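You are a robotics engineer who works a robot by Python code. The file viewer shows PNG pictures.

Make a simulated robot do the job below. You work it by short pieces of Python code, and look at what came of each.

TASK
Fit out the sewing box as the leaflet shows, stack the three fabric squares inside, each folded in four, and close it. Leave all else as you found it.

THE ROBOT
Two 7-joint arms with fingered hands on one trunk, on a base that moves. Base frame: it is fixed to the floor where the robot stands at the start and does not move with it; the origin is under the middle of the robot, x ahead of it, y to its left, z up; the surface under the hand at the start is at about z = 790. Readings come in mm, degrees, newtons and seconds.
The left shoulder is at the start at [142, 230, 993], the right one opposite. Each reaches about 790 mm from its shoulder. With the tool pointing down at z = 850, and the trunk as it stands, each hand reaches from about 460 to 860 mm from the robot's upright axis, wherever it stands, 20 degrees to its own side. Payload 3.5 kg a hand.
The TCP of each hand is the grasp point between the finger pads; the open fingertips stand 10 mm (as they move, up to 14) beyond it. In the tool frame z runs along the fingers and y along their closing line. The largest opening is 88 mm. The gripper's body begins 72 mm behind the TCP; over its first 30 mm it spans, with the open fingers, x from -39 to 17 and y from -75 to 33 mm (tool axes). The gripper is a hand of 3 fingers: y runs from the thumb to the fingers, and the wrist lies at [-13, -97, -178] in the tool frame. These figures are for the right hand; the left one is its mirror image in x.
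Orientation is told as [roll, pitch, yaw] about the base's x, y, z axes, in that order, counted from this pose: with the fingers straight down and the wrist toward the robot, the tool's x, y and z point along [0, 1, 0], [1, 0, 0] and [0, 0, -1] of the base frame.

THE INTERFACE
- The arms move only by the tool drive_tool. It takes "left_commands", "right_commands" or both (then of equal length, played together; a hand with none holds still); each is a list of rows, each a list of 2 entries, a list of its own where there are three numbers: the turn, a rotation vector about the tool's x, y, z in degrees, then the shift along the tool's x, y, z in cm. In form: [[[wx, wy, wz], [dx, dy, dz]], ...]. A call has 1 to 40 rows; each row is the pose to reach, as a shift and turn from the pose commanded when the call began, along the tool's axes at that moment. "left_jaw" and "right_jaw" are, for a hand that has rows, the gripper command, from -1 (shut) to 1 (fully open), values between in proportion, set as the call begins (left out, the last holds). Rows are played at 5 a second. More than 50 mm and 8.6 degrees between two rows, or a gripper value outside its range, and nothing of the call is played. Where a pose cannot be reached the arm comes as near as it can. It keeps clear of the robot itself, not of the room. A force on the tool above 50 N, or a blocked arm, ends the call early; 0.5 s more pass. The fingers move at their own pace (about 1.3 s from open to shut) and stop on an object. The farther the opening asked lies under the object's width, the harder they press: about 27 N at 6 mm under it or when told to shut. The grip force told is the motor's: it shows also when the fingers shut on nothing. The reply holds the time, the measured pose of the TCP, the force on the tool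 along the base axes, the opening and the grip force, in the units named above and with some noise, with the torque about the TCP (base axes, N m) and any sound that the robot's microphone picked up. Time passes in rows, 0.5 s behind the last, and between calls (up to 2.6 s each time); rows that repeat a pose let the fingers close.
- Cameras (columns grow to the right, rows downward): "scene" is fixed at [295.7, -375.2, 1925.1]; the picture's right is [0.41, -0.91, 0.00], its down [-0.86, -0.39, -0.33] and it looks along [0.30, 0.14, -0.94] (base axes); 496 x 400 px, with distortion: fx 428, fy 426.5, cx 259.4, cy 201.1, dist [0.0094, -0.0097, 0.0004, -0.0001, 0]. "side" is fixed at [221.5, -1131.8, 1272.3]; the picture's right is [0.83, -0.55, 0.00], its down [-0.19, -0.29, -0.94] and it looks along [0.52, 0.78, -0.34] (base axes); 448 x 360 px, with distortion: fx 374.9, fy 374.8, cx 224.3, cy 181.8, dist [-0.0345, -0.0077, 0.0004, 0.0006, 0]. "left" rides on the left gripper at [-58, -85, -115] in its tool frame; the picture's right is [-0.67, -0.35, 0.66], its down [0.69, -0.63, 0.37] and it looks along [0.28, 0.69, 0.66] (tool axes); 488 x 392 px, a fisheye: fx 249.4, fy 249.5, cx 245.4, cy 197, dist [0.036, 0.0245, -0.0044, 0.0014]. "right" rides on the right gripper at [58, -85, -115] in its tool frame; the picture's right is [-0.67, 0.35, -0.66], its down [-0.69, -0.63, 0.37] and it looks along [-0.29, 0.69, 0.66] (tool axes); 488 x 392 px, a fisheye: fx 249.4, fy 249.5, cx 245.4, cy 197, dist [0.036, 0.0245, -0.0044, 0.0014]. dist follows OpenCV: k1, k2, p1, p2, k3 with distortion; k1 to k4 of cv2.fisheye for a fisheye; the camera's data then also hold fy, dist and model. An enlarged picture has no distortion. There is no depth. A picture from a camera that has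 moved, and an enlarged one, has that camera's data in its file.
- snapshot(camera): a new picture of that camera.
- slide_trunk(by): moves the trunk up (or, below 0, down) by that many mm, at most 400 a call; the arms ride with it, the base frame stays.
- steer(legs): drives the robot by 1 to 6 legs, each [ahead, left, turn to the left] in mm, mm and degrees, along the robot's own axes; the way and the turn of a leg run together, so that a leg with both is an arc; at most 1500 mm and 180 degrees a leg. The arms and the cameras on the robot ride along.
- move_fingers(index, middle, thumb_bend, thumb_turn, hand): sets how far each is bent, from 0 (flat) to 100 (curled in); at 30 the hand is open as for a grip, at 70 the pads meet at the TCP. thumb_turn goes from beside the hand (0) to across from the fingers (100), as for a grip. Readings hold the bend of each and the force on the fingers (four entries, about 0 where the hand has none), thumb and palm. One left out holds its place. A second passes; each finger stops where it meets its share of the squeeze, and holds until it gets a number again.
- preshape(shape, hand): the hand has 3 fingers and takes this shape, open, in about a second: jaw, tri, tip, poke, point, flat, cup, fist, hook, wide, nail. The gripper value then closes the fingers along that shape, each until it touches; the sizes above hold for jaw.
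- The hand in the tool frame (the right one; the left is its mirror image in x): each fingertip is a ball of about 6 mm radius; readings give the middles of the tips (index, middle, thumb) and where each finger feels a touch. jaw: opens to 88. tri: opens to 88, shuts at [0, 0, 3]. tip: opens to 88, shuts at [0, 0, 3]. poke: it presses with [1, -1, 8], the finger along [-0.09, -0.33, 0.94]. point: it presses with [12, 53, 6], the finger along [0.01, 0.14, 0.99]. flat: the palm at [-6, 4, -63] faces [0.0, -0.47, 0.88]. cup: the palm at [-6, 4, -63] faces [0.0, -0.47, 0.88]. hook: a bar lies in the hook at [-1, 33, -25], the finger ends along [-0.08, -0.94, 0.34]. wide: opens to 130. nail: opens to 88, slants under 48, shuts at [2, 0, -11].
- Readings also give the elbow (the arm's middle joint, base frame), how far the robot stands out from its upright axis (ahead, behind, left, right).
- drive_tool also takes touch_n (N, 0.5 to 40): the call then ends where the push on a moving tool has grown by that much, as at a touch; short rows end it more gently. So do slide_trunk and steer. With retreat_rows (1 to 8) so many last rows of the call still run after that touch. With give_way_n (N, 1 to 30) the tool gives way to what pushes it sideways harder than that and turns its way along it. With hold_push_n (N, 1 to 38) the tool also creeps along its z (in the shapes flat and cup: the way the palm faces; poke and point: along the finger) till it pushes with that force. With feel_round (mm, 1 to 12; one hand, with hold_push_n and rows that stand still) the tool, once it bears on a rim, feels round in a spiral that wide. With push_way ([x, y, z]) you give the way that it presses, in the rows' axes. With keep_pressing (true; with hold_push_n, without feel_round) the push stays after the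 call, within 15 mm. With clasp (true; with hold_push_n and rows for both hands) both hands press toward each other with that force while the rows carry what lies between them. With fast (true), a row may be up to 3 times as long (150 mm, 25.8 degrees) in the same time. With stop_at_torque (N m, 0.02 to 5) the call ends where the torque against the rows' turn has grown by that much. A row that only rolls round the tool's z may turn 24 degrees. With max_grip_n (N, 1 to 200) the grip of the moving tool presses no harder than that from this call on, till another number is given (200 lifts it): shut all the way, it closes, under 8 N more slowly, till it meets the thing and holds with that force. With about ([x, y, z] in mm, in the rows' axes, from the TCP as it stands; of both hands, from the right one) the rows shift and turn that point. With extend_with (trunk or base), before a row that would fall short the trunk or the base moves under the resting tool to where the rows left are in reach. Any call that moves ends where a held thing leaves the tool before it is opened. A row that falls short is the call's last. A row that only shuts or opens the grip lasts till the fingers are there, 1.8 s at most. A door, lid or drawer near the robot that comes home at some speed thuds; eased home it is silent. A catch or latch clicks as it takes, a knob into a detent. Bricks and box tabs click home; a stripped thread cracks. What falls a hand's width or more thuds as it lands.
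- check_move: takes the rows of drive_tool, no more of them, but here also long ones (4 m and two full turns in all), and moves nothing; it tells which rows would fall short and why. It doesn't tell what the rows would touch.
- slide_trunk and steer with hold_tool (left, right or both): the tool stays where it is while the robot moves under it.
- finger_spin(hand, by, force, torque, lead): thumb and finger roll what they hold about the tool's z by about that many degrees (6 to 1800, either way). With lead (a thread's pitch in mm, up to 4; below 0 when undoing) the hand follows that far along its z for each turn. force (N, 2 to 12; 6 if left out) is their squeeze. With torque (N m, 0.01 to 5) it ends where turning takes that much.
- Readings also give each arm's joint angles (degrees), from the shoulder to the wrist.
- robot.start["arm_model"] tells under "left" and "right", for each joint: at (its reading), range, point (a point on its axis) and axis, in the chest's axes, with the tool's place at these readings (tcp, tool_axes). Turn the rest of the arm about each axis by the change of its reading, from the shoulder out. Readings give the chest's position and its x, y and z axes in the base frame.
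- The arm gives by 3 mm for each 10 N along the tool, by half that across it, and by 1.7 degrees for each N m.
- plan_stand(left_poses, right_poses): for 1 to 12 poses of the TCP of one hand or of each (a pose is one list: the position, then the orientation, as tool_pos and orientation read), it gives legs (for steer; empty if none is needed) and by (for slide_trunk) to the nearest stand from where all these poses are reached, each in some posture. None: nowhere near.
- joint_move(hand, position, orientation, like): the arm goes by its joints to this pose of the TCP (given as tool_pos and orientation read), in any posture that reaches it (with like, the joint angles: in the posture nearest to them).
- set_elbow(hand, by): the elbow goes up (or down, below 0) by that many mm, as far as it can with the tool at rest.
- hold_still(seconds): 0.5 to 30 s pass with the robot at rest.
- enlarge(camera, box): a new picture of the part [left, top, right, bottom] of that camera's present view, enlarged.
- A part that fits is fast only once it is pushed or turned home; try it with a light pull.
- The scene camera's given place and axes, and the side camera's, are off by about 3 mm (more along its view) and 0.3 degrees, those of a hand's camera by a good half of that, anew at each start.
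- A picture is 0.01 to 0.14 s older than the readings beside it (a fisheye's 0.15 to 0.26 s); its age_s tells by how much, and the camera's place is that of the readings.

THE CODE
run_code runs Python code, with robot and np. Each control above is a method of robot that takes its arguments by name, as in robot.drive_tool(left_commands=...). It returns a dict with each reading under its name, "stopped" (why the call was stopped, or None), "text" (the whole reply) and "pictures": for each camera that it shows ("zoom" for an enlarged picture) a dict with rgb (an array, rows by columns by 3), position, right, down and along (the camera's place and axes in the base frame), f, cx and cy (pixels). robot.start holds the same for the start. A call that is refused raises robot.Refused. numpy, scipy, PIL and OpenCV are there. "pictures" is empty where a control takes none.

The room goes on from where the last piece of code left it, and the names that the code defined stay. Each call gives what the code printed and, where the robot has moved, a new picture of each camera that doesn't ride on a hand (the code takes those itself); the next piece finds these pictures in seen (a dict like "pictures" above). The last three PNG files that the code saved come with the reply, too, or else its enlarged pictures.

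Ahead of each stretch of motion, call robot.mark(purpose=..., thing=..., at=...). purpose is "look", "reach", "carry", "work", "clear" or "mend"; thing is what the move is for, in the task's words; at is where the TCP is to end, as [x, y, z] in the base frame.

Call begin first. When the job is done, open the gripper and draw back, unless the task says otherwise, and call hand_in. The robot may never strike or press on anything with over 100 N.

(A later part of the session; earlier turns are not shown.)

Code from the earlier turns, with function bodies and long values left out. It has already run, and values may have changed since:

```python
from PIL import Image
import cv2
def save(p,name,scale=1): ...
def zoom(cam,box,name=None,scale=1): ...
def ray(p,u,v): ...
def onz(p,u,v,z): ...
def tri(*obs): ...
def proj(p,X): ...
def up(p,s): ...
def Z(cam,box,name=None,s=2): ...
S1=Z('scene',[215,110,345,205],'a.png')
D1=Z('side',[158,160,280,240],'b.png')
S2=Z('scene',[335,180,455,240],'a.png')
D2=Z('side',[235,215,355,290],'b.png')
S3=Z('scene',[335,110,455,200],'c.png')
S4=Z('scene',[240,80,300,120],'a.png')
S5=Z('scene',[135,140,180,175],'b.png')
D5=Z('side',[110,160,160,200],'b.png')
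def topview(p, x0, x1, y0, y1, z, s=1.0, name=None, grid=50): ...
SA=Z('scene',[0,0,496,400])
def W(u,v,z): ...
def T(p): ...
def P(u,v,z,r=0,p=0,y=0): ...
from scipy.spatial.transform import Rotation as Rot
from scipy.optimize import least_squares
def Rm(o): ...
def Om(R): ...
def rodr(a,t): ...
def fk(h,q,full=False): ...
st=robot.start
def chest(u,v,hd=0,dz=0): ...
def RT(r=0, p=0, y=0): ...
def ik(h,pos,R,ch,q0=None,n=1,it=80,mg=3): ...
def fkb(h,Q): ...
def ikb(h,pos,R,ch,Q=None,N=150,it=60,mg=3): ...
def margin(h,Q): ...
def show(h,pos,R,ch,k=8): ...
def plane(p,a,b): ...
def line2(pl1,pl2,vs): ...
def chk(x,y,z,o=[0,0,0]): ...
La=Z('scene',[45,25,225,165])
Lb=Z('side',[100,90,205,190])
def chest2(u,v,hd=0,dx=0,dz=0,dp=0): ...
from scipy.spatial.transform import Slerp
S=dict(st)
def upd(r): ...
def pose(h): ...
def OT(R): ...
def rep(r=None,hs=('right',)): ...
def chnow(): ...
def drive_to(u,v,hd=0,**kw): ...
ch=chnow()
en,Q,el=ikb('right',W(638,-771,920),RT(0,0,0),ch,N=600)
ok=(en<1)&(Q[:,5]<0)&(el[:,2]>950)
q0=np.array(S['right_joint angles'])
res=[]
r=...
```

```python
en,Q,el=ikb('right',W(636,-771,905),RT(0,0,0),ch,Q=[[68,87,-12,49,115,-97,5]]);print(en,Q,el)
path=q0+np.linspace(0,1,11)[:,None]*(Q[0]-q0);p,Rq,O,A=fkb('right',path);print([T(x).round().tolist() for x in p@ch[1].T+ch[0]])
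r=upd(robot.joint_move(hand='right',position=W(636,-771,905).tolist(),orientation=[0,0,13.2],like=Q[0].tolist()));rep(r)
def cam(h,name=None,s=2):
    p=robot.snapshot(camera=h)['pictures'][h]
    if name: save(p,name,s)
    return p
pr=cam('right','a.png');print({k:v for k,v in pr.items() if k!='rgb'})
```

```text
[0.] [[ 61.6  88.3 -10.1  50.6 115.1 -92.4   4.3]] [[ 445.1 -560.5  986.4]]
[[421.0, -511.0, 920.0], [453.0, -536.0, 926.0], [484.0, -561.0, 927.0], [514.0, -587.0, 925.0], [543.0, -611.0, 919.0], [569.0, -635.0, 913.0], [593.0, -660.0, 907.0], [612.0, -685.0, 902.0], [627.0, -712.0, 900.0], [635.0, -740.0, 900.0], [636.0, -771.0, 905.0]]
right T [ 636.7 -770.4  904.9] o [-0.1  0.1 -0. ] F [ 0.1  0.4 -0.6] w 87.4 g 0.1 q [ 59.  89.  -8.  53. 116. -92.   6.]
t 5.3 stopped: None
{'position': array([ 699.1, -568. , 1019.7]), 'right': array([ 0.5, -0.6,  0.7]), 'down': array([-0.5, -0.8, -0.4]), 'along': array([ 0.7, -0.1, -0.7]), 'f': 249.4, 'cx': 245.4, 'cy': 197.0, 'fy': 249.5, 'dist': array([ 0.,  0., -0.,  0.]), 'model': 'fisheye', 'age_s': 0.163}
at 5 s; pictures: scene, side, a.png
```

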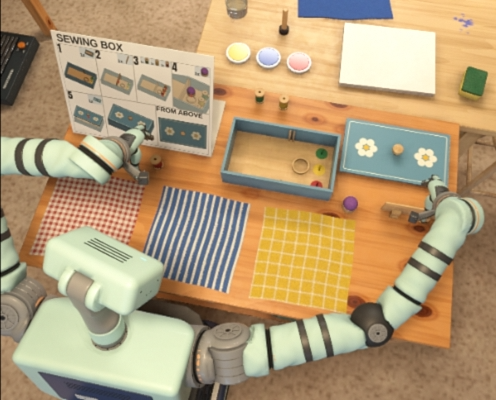

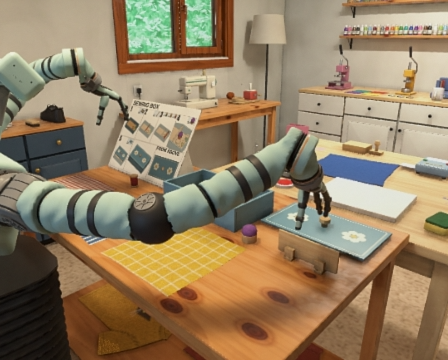

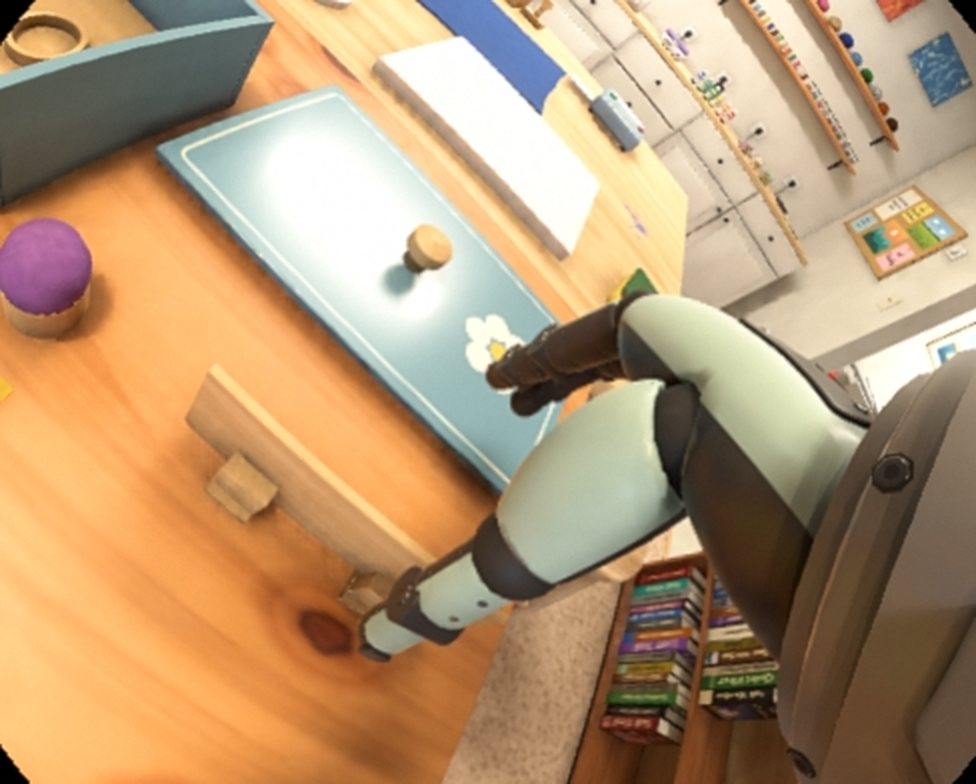

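```python
H1=Z('right',[70,165,210,300],'a.png');H2=Z('right',[0,0,150,110],'b.png')
H1['tool']=pose('right');H2['tool']=pose('right')
for X in [[779.5,-528.3,851.7],[779,-528.9,796.4],[783,-578,815.8],[774.1,-581.9,791.4]]:print(proj(H1,X))
for X in [[915.3,-348.3,861.4],[744.8,-388.7,862.1],[744.9,-388.3,790.8],[839.6,-383,801.7]]:print(proj(H2,X))
D6=Z('side',[270,165,350,280],'c.png')
```

```text
[412.4 181.2]
[307.8 330.9]
[580.4 541.9]
[491.7 631.4]
[898.8 674.3]
[311.5 665.3]
[404.8 901.8]
[744.5 853.5]
at 5 s; pictures: a.png, b.png, c.png
```

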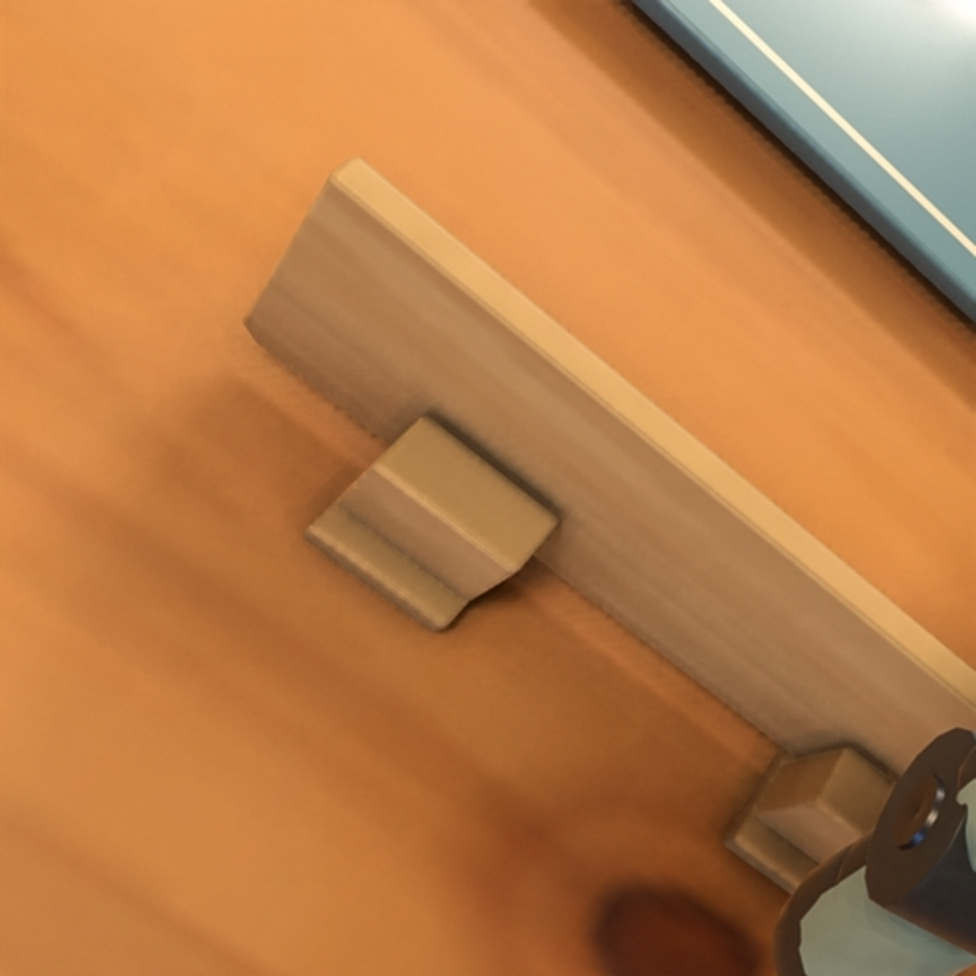

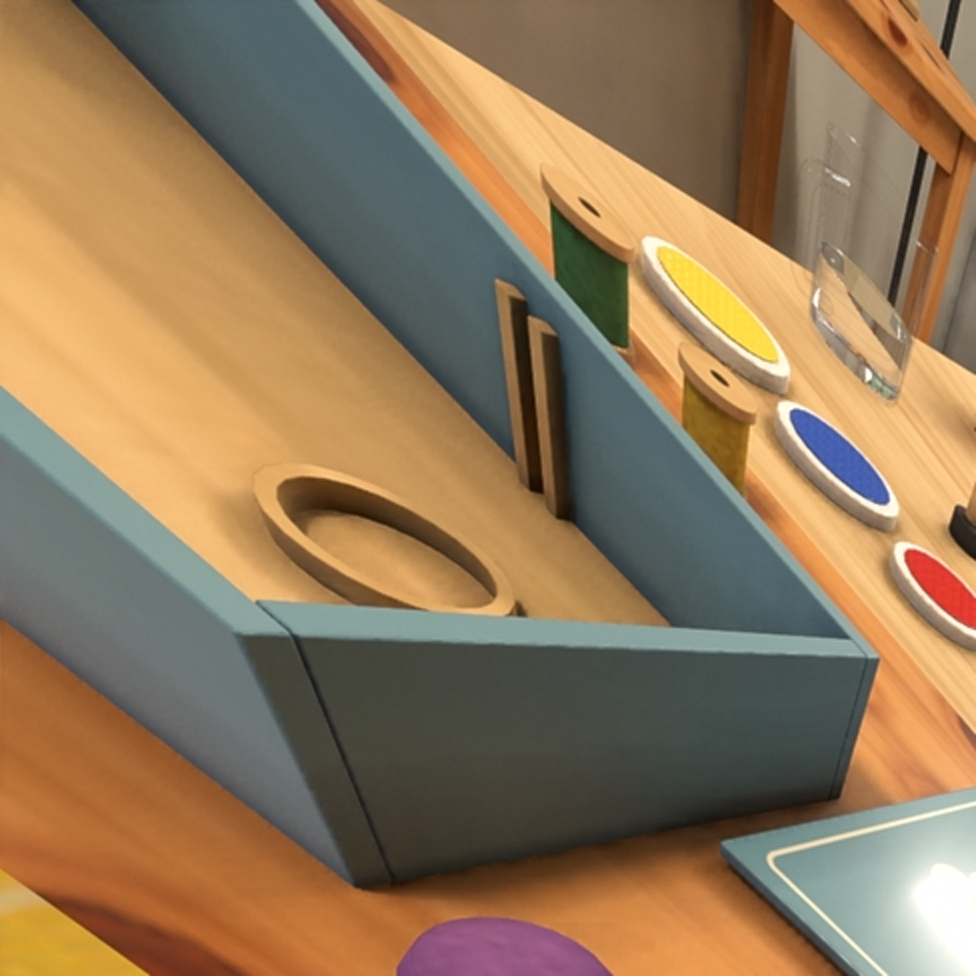

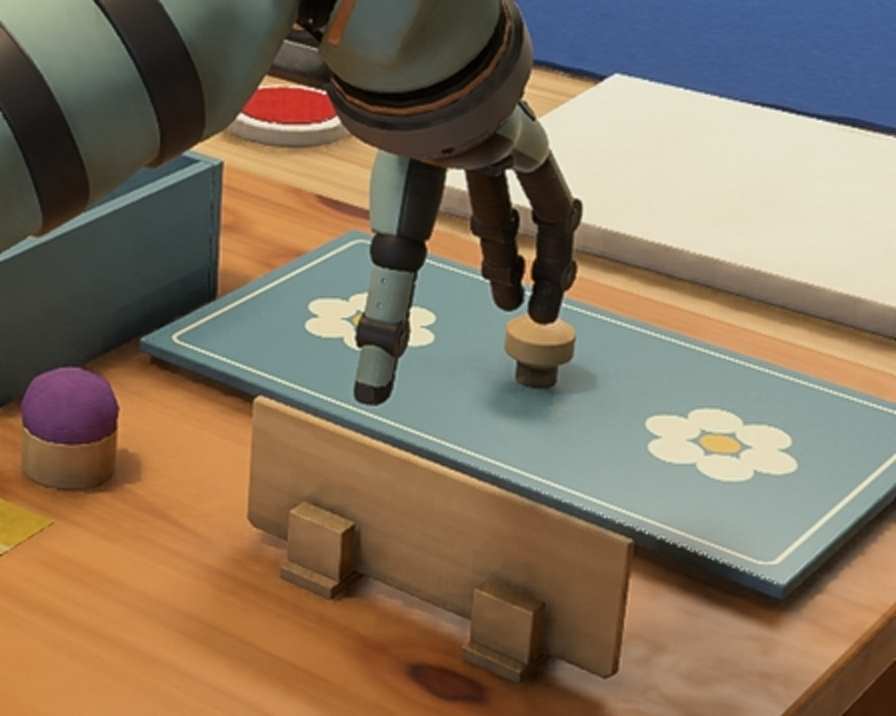

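```python
OBS=[]  # (name, cam, pic, uv, sigma px)
KNOWN={}
def ob(n,cam,p,uv,s=2.5): OBS.append((n,cam,{k:v for k,v in p.items() if k!='rgb'},np.array(uv,float),s))
for k,(a,b) in {'FLt':((144,80),(329,128)),'FRt':((961,219),(852,293)),'NRt':((900,657),(563,422)),'NLt':((41,505),(38,221)),
'NLb':((57,581),(47,373)),'NRb':((867,726),(562,597)),'FLf':((169,187),(332,265)),'r1':((576,187),(573,234)),'r2':((606,192),(593,239))}.items():
    ob(k,'scene',S1,a);ob(k,'side',D1,b)
for k,(a,b) in {'dL':((423,329),(332,183)),'dR':((917,417),(779,355)),'dLb':((379,385),(319,330)),'yFR':((170,483),(88,332)),'lidNL':((36,66),(191,113)),'k1':((544,421),(432,344)),'k1b':((521,464),(419,423))}.items():
    ob(k,'scene',S2,a,3.5);ob(k,'side',D2,b,3.5)
ob('green','scene',S4,(325,260));ob('green','side',D1,(571,157));ob('yellow','scene',S4,(728,367));ob('yellow','side',D1,(677,196))
ob('red','scene',S5,(444,428));ob('red','side',D5,(424,272))
ob('fl1','scene',S3,(257,330));ob('fl1','side',D2,(465,92));ob('fl2','scene',S3,(748,414));ob('fl2','side',D2,(880,237))
for k,(a,b) in {'TR':((933,180),(801,145)),'TL':((31,35),(311,67))}.items(): ob(k,'scene',La,a);ob(k,'side',Lb,b)
for k,uv in {'dL':(347,167),'dLb':(245,322),'k1':(516,574),'k1b':(441,632)}.items():ob(k,'right',H1,uv,6)
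for k,uv in {'FRt':(880,657),'NRt':(244,634),'NRb':(357,886),'lidNL':(721,843),'r1':(511,290),'r2':(543,326),'green':(589,207),'yellow':(719,378)}.items():ob(k,'right',H2,uv,3)
p,R=pose('right')
for k,uv,t in zip(['i0','m0','t0'],[(507,293),(545,306),(372,387)],S['right_fingertips']):
    KNOWN[k]=p+R@np.array(t);ob(k,'side',D6,uv,5)
CAMS=['scene','side','right','left'];CAL={c:np.zeros(6) for c in CAMS}
def fix(p,cam,c=None):
    c=CAL[cam] if c is None else c
    q=dict(p);B=np.array([p['right'],p['down'],p['along']]).T
    if 'tool' in p: F=p['tool'][1]
    else: F=np.eye(3)
    dR=F@Rot.from_rotvec(np.radians(c[3:])).as_matrix()@F.T
    q['position']=np.array(p['position'])+F@c[:3];q['right'],q['down'],q['along']=(dR@B).T
    return q
PTS={}
def BA(verbose=True):
    names=sorted({o[0] for o in OBS if o[0] not in KNOWN});names=[n for n in names if sum(o[0]==n for o in OBS)>1]
    X0=[tri(*[(o[2],*o[3]) for o in OBS if o[0]==n])[0] for n in names]
    obs=[o for o in OBS if o[0] in names or o[0] in KNOWN]
    sig=np.r_[[3,3,4,.3,.3,.3]*2,[1.7]*3,[.17]*3,[1.7]*3,[.17]*3]
    def f(x,sep=False):
        c={k:x[6*i:6*i+6] for i,k in enumerate(CAMS)};P=dict(zip(names,x[24:].reshape(-1,3)));P.update(KNOWN)
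        r=[(proj(fix(p,cam,c[cam]),P[n])-uv)/s for n,cam,p,uv,s in obs]
        if sep:return r
        ex=[(P[n][2]-P['NRb'][2])/.5 for n in ['NLb','yFR','k1b']]+[(P[n][2]-P['NRt'][2])/.3 for n in ['NLt','FLt','FRt']]+[(P[n][2]-P['green'][2])/.3 for n in ['yellow','red']]+[(P['dL'][2]-P['dR'][2])/.5,(P['fl1'][2]-P['fl2'][2])/.3]
        return np.r_[np.concatenate(r),x[:24]/sig,ex]
    r=least_squares(f,np.r_[np.zeros(24),np.concatenate(X0)],loss='soft_l1')
    for i,k in enumerate(CAMS):CAL[k]=r.x[6*i:6*i+6]
    PTS.update(zip(names,r.x[24:].reshape(-1,3)))
    if verbose:
        for k in CAMS:print(k,np.round(CAL[k],2).tolist())
        print('big',[(o[0],o[1],e.round(1).tolist()) for o,e in zip(obs,f(r.x,True)) if np.abs(e).max()>1.3])
        print({n:T(PTS[n]).round(1).tolist() for n in names})
BA()
```

```text
scene [-0.77, 0.24, -0.2, 0.02, 0.08, -0.01]
side [-1.54, 1.6, 0.81, -0.05, 0.12, 0.17]
right [-3.45, 1.08, 0.43, -0.06, -0.02, -0.02]
left [-0.0, 0.0, -0.0, 0.0, -0.0, 0.0]
big [('k1', 'scene', [0.0, 1.5])]
{'FLf': [799.1, -248.2, 797.5], 'FLt': [806.7, -240.3, 862.5], 'FRt': [807.0, -545.8, 862.5], 'NLb': [632.2, -240.6, 791.3], 'NLt': [632.4, -240.7, 862.5], 'NRb': [632.6, -545.7, 791.3], 'NRt': [632.7, -546.4, 862.5], 'TL': [852.0, 227.9, 1055.4], 'TR': [851.2, -193.5, 1057.1], 'dL': [635.1, -690.1, 851.9], 'dLb': [633.6, -690.1, 798.0], 'dR': [635.3, -847.4, 852.0], 'fl1': [813.5, -629.0, 802.5], 'fl2': [813.3, -800.1, 802.5], 'green': [920.1, -293.2, 832.8], 'k1': [622.2, -740.4, 818.0], 'k1b': [617.6, -741.0, 791.3], 'lidNL': [726.2, -562.4, 801.8], 'r1': [797.5, -404.8, 853.6], 'r2': [797.4, -416.1, 854.0], 'red': [648.3, -47.2, 832.8], 'yFR': [588.8, -627.1, 791.2], 'yellow': [911.8, -368.1, 832.8]}
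at 5 s; pictures: none, as the robot has not moved
```

```python
def HZ(h,box,name=None,s=2):
    q=Z(h,box,name,s);q['tool']=pose(h);return q
def overlay(p,cam,pts,name,rad=None,lines=()):
    im=np.ascontiguousarray(p['rgb'].copy())
    for q,col in ([(p,(255,0,0))] if rad else [])+[(fix(p,cam),(0,255,0))]:
        for X in pts:
            uv=proj(q,X);c=tuple(int(round(a)) for a in uv)
            cv2.drawMarker(im,c,col,cv2.MARKER_CROSS,10,1)
            if rad: cv2.circle(im,c,int(rad*q['f']/((X-q['position'])@q['along'])),col,1)
        for L in lines:
            cv2.polylines(im,[np.array([proj(q,X) for X in L]).round().astype(np.int32)],False,col,1)
    Image.fromarray(im).save(name)
p,R=pose('right');tips=[p+R@np.array(t) for t in S['right_fingertips']]
Ha=HZ('right',[225,150,305,230]);overlay(Ha,'right',tips,'a.png',6)
Hb=HZ('right',[160,270,240,350]);overlay(Hb,'right',tips,'b.png',6)
overlay(D6,'side',tips,'c.png',6)
```

```text
at 5 s; pictures: a.png, b.png, c.png
```

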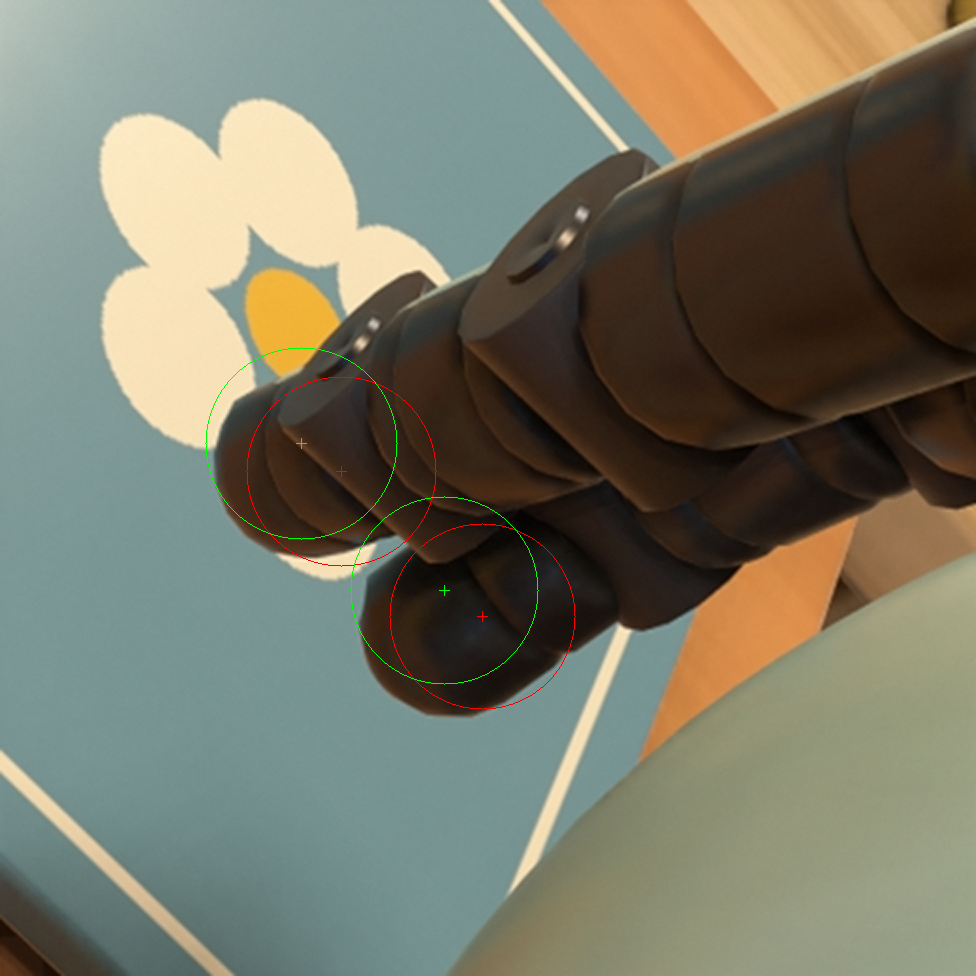

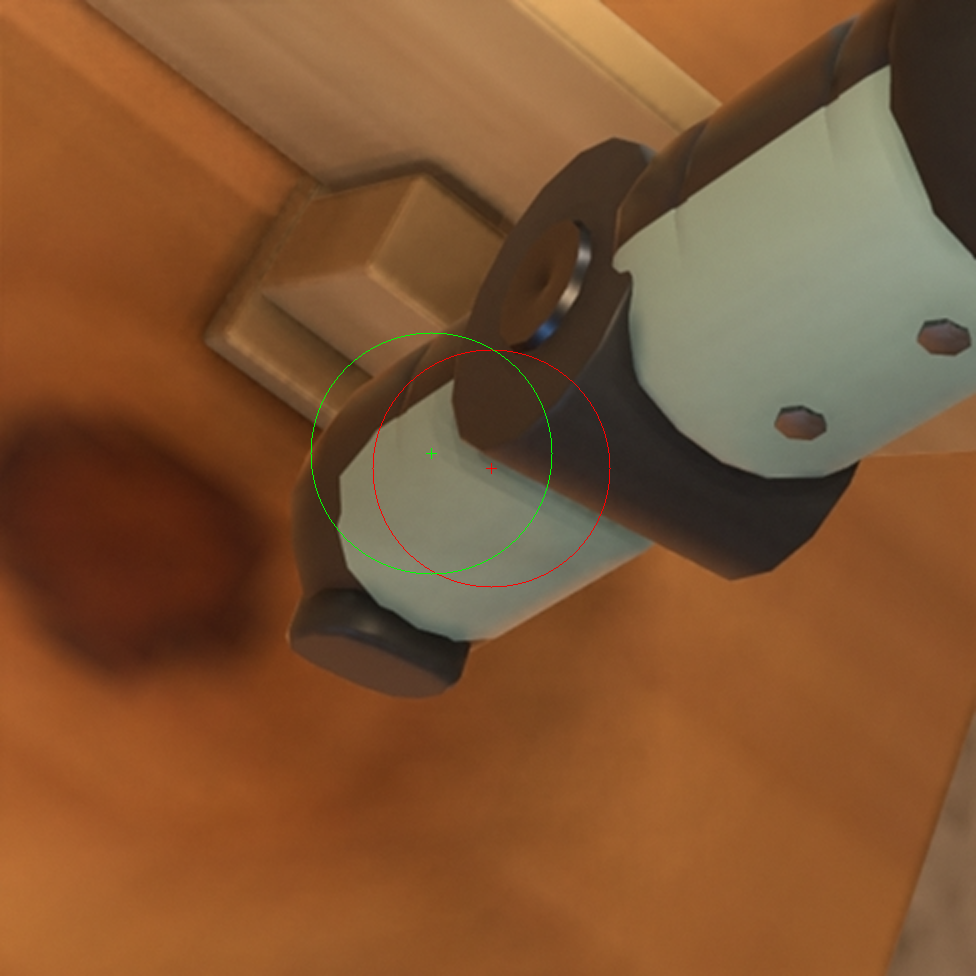

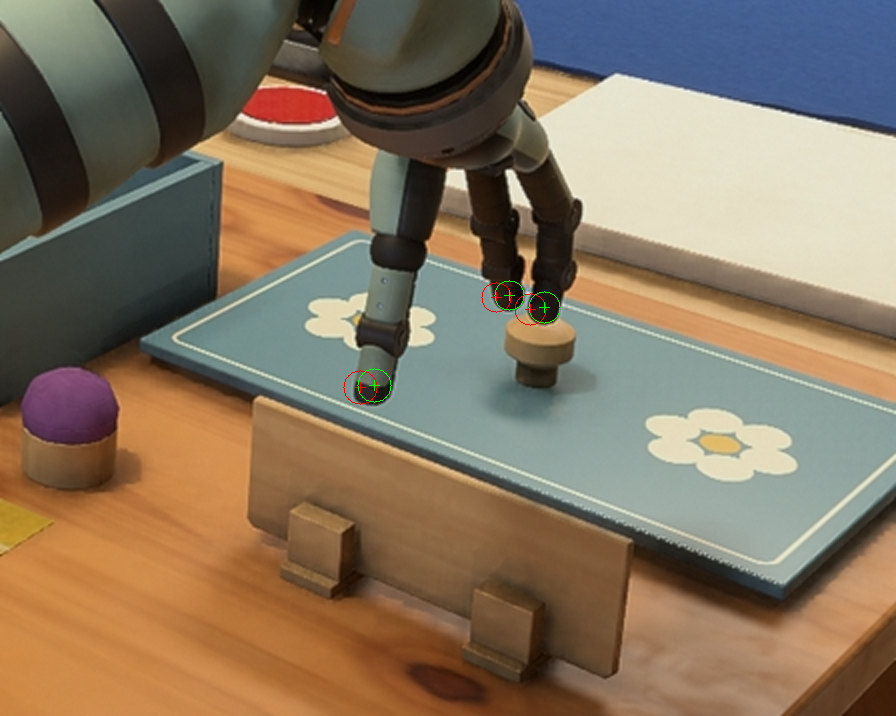

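```python
def jw(mm): return float(np.clip(mm/44-1,-1,1))
def path(p0,R0_,wps,rnd=0):
    """dense path through waypoints [(pos,R)], corners rounded by rnd mm"""
    Ps=[np.array(p0,float)]+[np.array(w[0],float) for w in wps];Rs=[R0_]+[w[1] for w in wps]
    P=[];Q=[]
    for i in range(len(Ps)-1):
        ang=np.degrees(Rot.from_matrix(Rs[i].T@Rs[i+1]).magnitude())
        n=max(2,int(max(np.linalg.norm(Ps[i+1]-Ps[i]),ang*5.5)*2))
        t=np.arange(n)/n
        P.append(Ps[i]+t[:,None]*(Ps[i+1]-Ps[i]));Q.append(Slerp([0,1],Rot.from_matrix([Rs[i],Rs[i+1]]))(t).as_quat())
    P=np.vstack(P+[Ps[-1][None]]);Q=np.vstack(Q+[Rot.from_matrix(Rs[-1]).as_quat()[None]])
    for i in range(1,len(Q)):
        if Q[i]@Q[i-1]<0:Q[i]*=-1
    if rnd:
        k=int(rnd*2);N=len(P);P2=P.copy();Q2=Q.copy()
        for i in range(N):
            m=min(k,i,N-1-i);P2[i]=P[i-m:i+m+1].mean(0);Q2[i]=Q[i-m:i+m+1].mean(0)
        P,Q=P2,Q2
    return P,Rot.from_quat(Q)
def plen(P,Q):
    d=np.maximum(np.linalg.norm(np.diff(P,axis=0),axis=1),np.degrees((Q[:-1].inv()*Q[1:]).magnitude())*5.5)
    return np.r_[0,np.cumsum(d+1e-9)]
def prof(n,ease):
    w=np.ones(n)
    if ease and n>=3:
        for i,a in enumerate([.45,.8][:n//2]): w[i]=min(w[i],a);w[-1-i]=min(w[-1-i],a)
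    return np.cumsum(w)/w.sum()
def mkrows(plans,step=35,rnd=0,ease=True,n=None,hold=0,start=None):
    D={}
    for h,wps in plans.items():
        p0,R_=(start or {}).get(h) or pose(h);P,Q=path(p0,R_,wps,rnd);D[h]=(p0,R_,P,Q,plen(P,Q))
    L=max(d[4][-1] for d in D.values())
    if n is None:
        n=1
        while L*np.diff(np.r_[0,prof(n,ease)]).max()>step:n+=1
    f=prof(n,ease);out={}
    for h,(p0,R_,P,Q,s) in D.items():
        ss=np.clip(f*s[-1],0,s[-1]);pp=np.stack([np.interp(ss,s,P[:,k]) for k in range(3)],1);qq=Slerp(s,Q)(ss)
        rows=[[(Rot.from_matrix(R_).inv()*qq[i]).as_rotvec(degrees=True).tolist(),(R_.T@(pp[i]-p0)/10).tolist()] for i in range(n)]
        out[h+'_commands']=rows+[rows[-1]]*hold
    return out
def WP(u,v,z,r=0,p=0,y=0): return (W(u,v,z),RT(r,p,y))
def go(plans,step=35,rnd=0,ease=True,n=None,hold=0,check=False,quiet=False,**kw):
    c=mkrows(plans,step,rnd,ease,n,hold)
    if check:
        t=robot.check_move(**c)['text'];print(len(list(c.values())[0]),'rows:',t);return t
    r=upd(robot.drive_tool(**c,**kw));S['pics']=r['pictures']
    if not quiet: rep(r,tuple(plans))
    return r
def grip(h,mm,rows=1,**kw):
    hs=[h] if isinstance(h,str) else h;a={}
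    for x in hs:a[x+'_commands']=[[[0,0,0],[0,0,0]]]*rows;a[x+'_jaw']=jw(mm)
    r=upd(robot.drive_tool(**a,**kw));rep(r,hs)
    for x in hs:print(S[x+'_fingertips'],S[x+'_finger forces'])
    return r
r=go({'right':[WP(635.3,-768,838)]},step=14,right_jaw=jw(28))
print(S['right_fingertips'])
Ha=HZ('right',[100,170,300,370],'a.png')
Z('side',[270,190,350,280],'b.png');
```

```text
right T [ 634.4 -767.8  838.1] o [-0.1  0.1 -0. ] F [ 0.2  0.5 -0.5] w 25.8 g 0.1 q [ 44.  88.  -4.  59. 114. -80.   2.]
t 7.2 stopped: None
  | right joints allow a turn about the tool's z of: [130.0, -30.0]
[[3.9, 19.8, 4.5], [-9.9, 20.1, 2.7], [-0.4, -18.8, 2.0]]
at 7 s; pictures: scene, side, a.png, b.png
```

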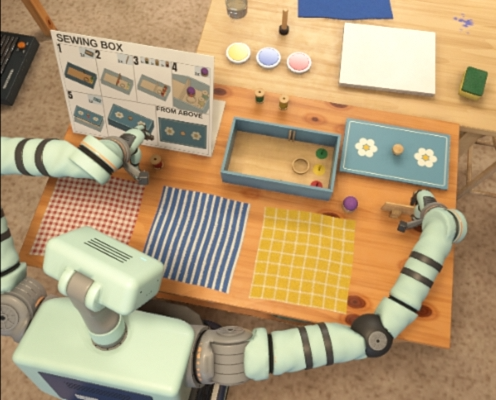

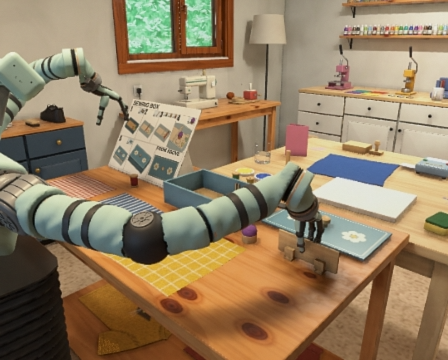

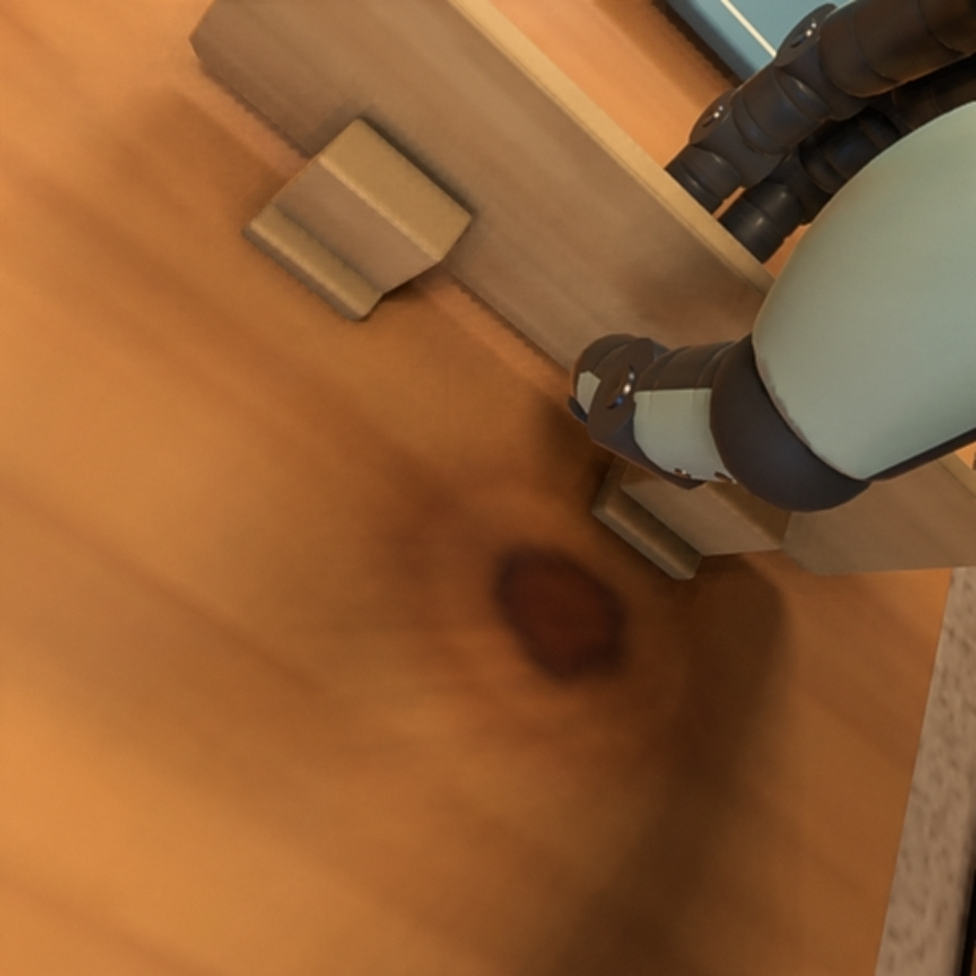

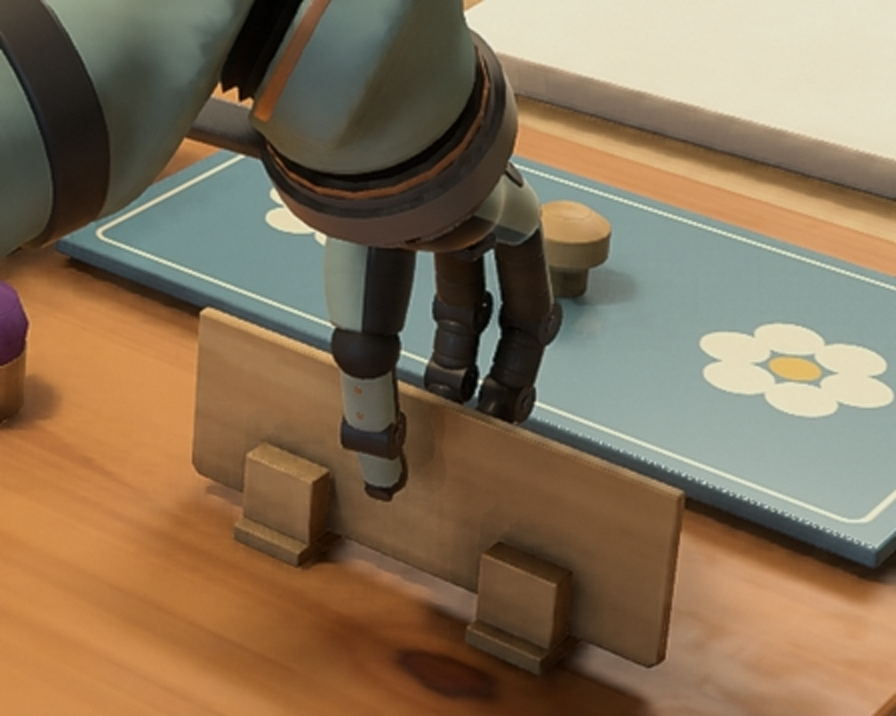

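```python
for k,uv in {'dLb':(190,40),'k1':(436,260),'k1b':(360,322)}.items():ob(k,'right',Ha,uv,5)
Hc=HZ('right',[60,100,200,240])
r=grip('right',0)
print(S['right_torque'])
Ha=HZ('right',[60,100,310,370],'a.png');BA()
```

```text
right T [ 635.5 -768.2  838.4] o [-0.1  0.  -0. ] F [ 2.8 -0.   1.3] w 0.0 g 26.9 q [ 44.  87.  -4.  59. 114. -80.   2.]
t 8.7 stopped: None
  | right joints allow a turn about the tool's z of: [130.0, -30.0]
[[5.1, 2.6, 3.7], [-8.7, 3.6, 3.2], [0.1, -8.4, 1.6]] [16.3, 5.0, 0.0, 0.1, 18.5, 0.0]
[0.06, -0.06, -0.02]
scene [-0.78, 0.13, -0.53, 0.03, 0.06, -0.0]
side [-1.37, 1.72, 0.58, -0.04, 0.11, 0.17]
right [-3.65, 0.92, 0.5, -0.09, 0.01, -0.01]
left [0.0, -0.0, -0.0, -0.0, -0.0, 0.0]
big [('k1', 'scene', [-0.3, 1.3]), ('k1', 'right', [-0.0, -1.5])]
{'FLf': [799.3, -248.1, 797.6], 'FLt': [806.9, -240.3, 862.5], 'FRt': [807.2, -545.8, 862.5], 'NLb': [632.4, -240.5, 791.3], 'NLt': [632.6, -240.6, 862.5], 'NRb': [632.8, -545.7, 791.3], 'NRt': [632.8, -546.4, 862.5], 'TL': [852.1, 227.7, 1055.6], 'TR': [851.3, -193.5, 1057.1], 'dL': [635.1, -690.2, 851.9], 'dLb': [633.9, -690.0, 798.3], 'dR': [635.5, -847.3, 851.9], 'fl1': [813.7, -628.9, 802.5], 'fl2': [813.5, -800.0, 802.5], 'green': [920.2, -293.1, 832.9], 'k1': [622.7, -739.9, 817.6], 'k1b': [618.0, -740.9, 791.4], 'lidNL': [726.4, -562.3, 801.8], 'r1': [797.7, -404.8, 853.7], 'r2': [797.6, -416.1, 854.1], 'red': [648.5, -47.2, 833.0], 'yFR': [589.0, -627.1, 791.3], 'yellow': [911.9, -368.1, 832.9]}
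at 9 s; pictures: scene, side, a.png
```

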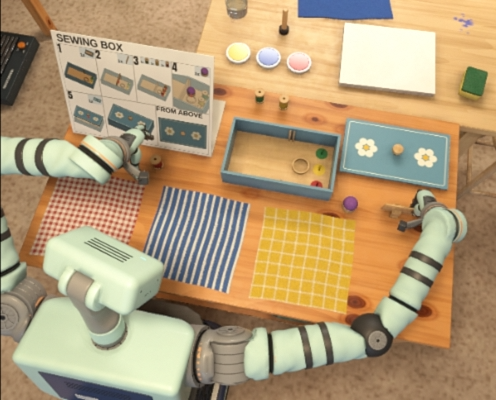

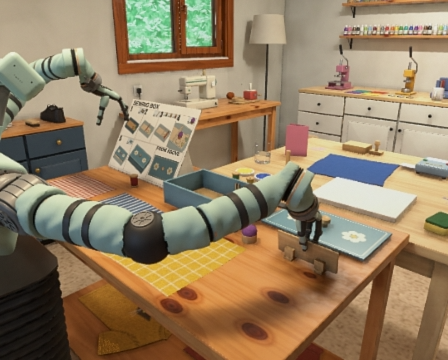

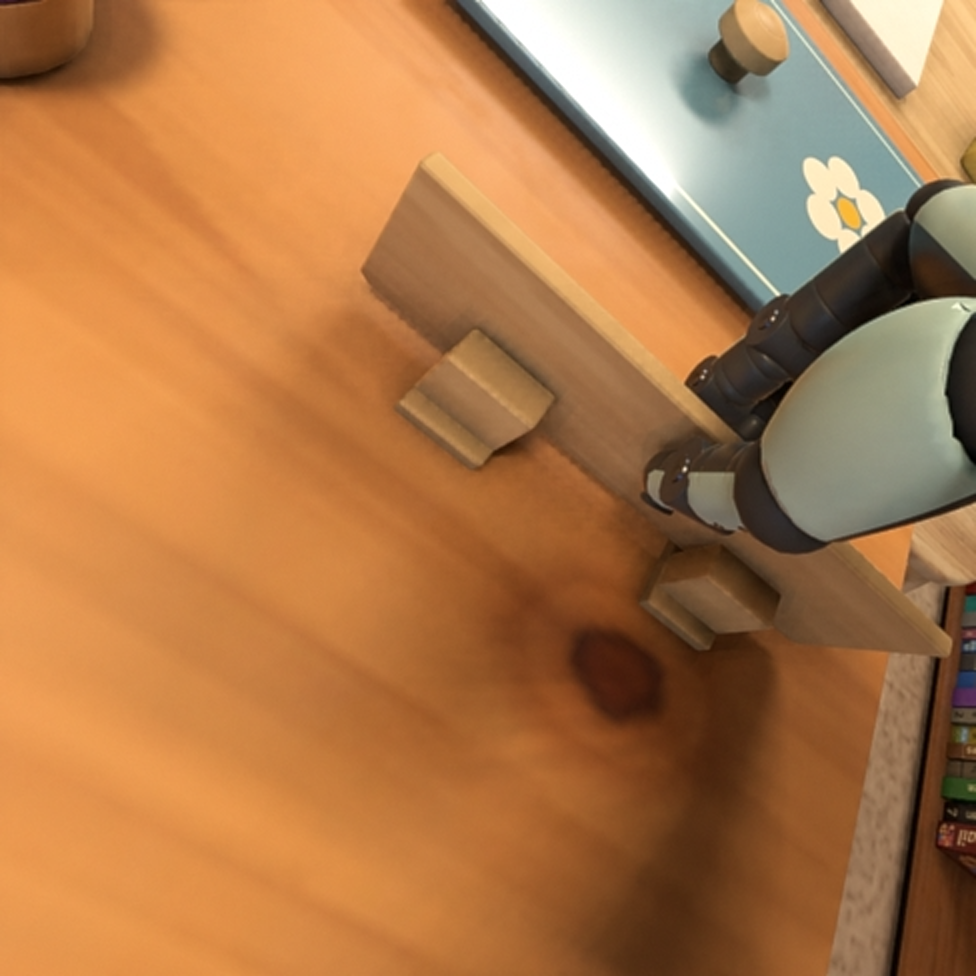

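```python
for y in [-90,90]:
    go({'right':[WP(635,-768,885),WP(650,-740,930,0,0,y*.1),WP(720,-410.4,925,0,0,y),WP(720,-410.4,910,0,0,y)]},step=35,rnd=15,check=True)
```

```text
18 rows: every row is in reach
right fingertips at the last pose, as now bent (base frame): [[799.0, -237.0, 907.0], [787.0, -241.0, 908.0], [792.0, -228.0, 909.0]]
18 rows: every row is in reach
right fingertips at the last pose, as now bent (base frame): [[788.0, -234.0, 907.0], [801.0, -230.0, 908.0], [796.0, -243.0, 909.0]]
at 9 s; pictures: scene, side
```

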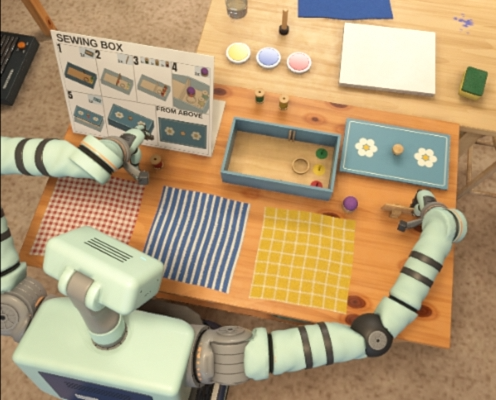

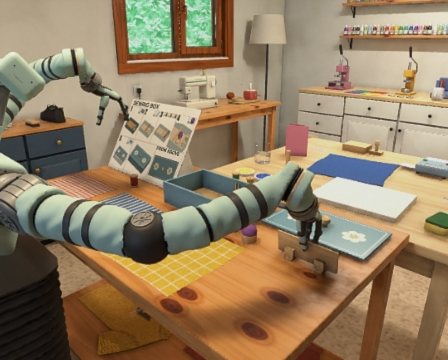

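```python
robot.mark(purpose='carry',thing='divider',at=W(720,-412,838).tolist())
r=go({'right':[WP(634,-768,872)]},step=10)
print(S['right_fingertips'],S['right_finger forces'])
if r['stopped'] is None and abs(S['right_wrist_force'][2])<2.5:
    r=go({'right':[WP(640,-755,925,0,0,-4),WP(720,-413,925,0,0,-90),WP(720,-413,912,0,0,-90)]},step=35,rnd=15)
    print(S['right_fingertips'],S['right_finger forces'])
cam('right','a.png');
```

```text
right T [ 633.8 -768.9  872.3] o [-0.1  0.1 -0. ] F [-0.3  0.4 -0.4] w 0.0 g 26.9 q [ 49.  89.  -5.  57. 116. -86.   4.]
t 10.2 stopped: None
  | right joints allow a turn about the tool's z of: [130.0, -30.0]
[[5.1, 2.6, 3.7], [-11.5, 5.5, 2.4], [-0.7, -8.0, 1.8]] [17.7, 10.4, 0.0, 0.1, 28.0, 0.0]
right T [ 720.5 -411.   914.6] o [  0.2   0.5 -89.9] F [ 0.5  0.6 -0.4] w 0.0 g 26.8 q [ 131.   53. -103.   67.  138. -135.  173.]
t 14.1 stopped: None
  | right joints allow a turn about the tool's z of: [10.0, -190.0]
[[6.1, 4.9, 3.8], [-9.7, 4.6, 3.7], [0.8, -6.9, 2.3]] [18.3, 8.1, 0.1, 0.0, 26.2, 0.0]
at 14 s; pictures: scene, side, a.png
```

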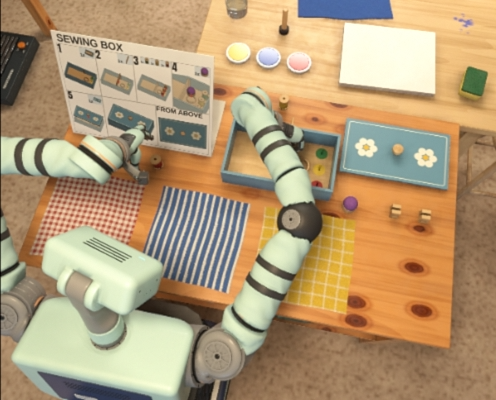

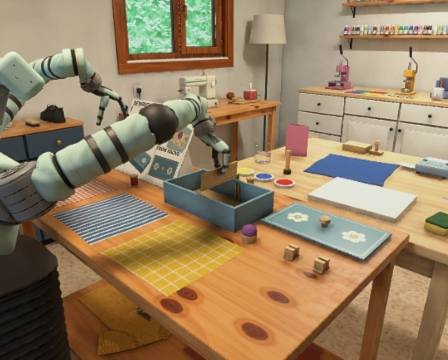

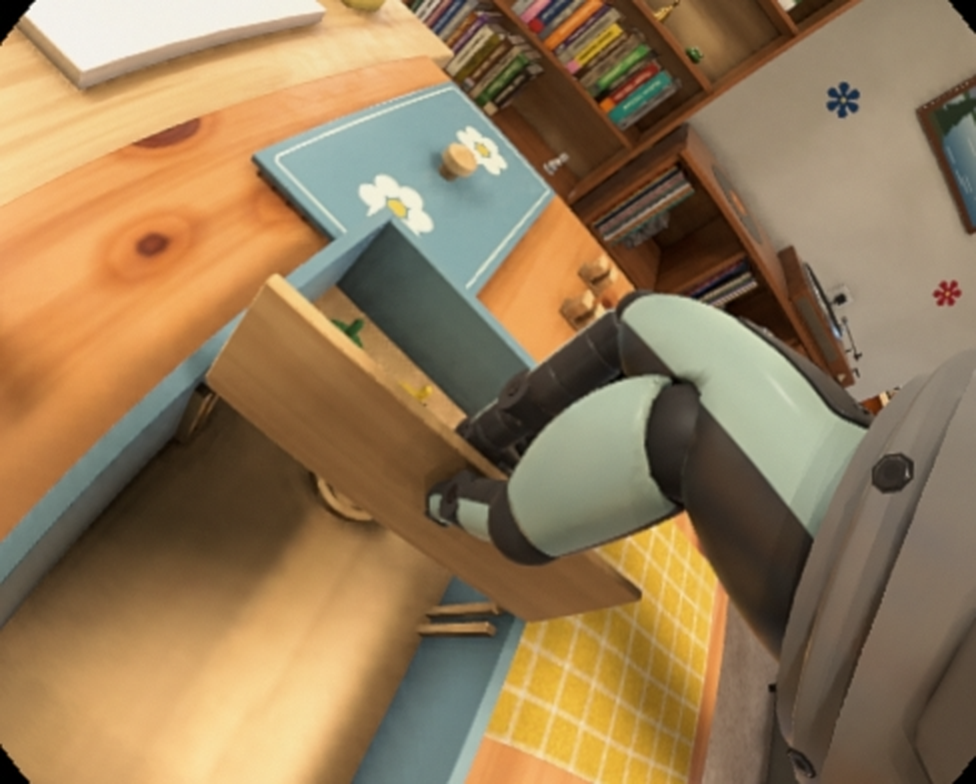

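```python
Ha=HZ('right',[75,125,175,230],'a.png');Hb=HZ('right',[200,250,330,340],'b.png');Dc=Z('side',[190,155,260,205],'c.png')
```

```text
at 14 s; pictures: a.png, b.png, c.png
```

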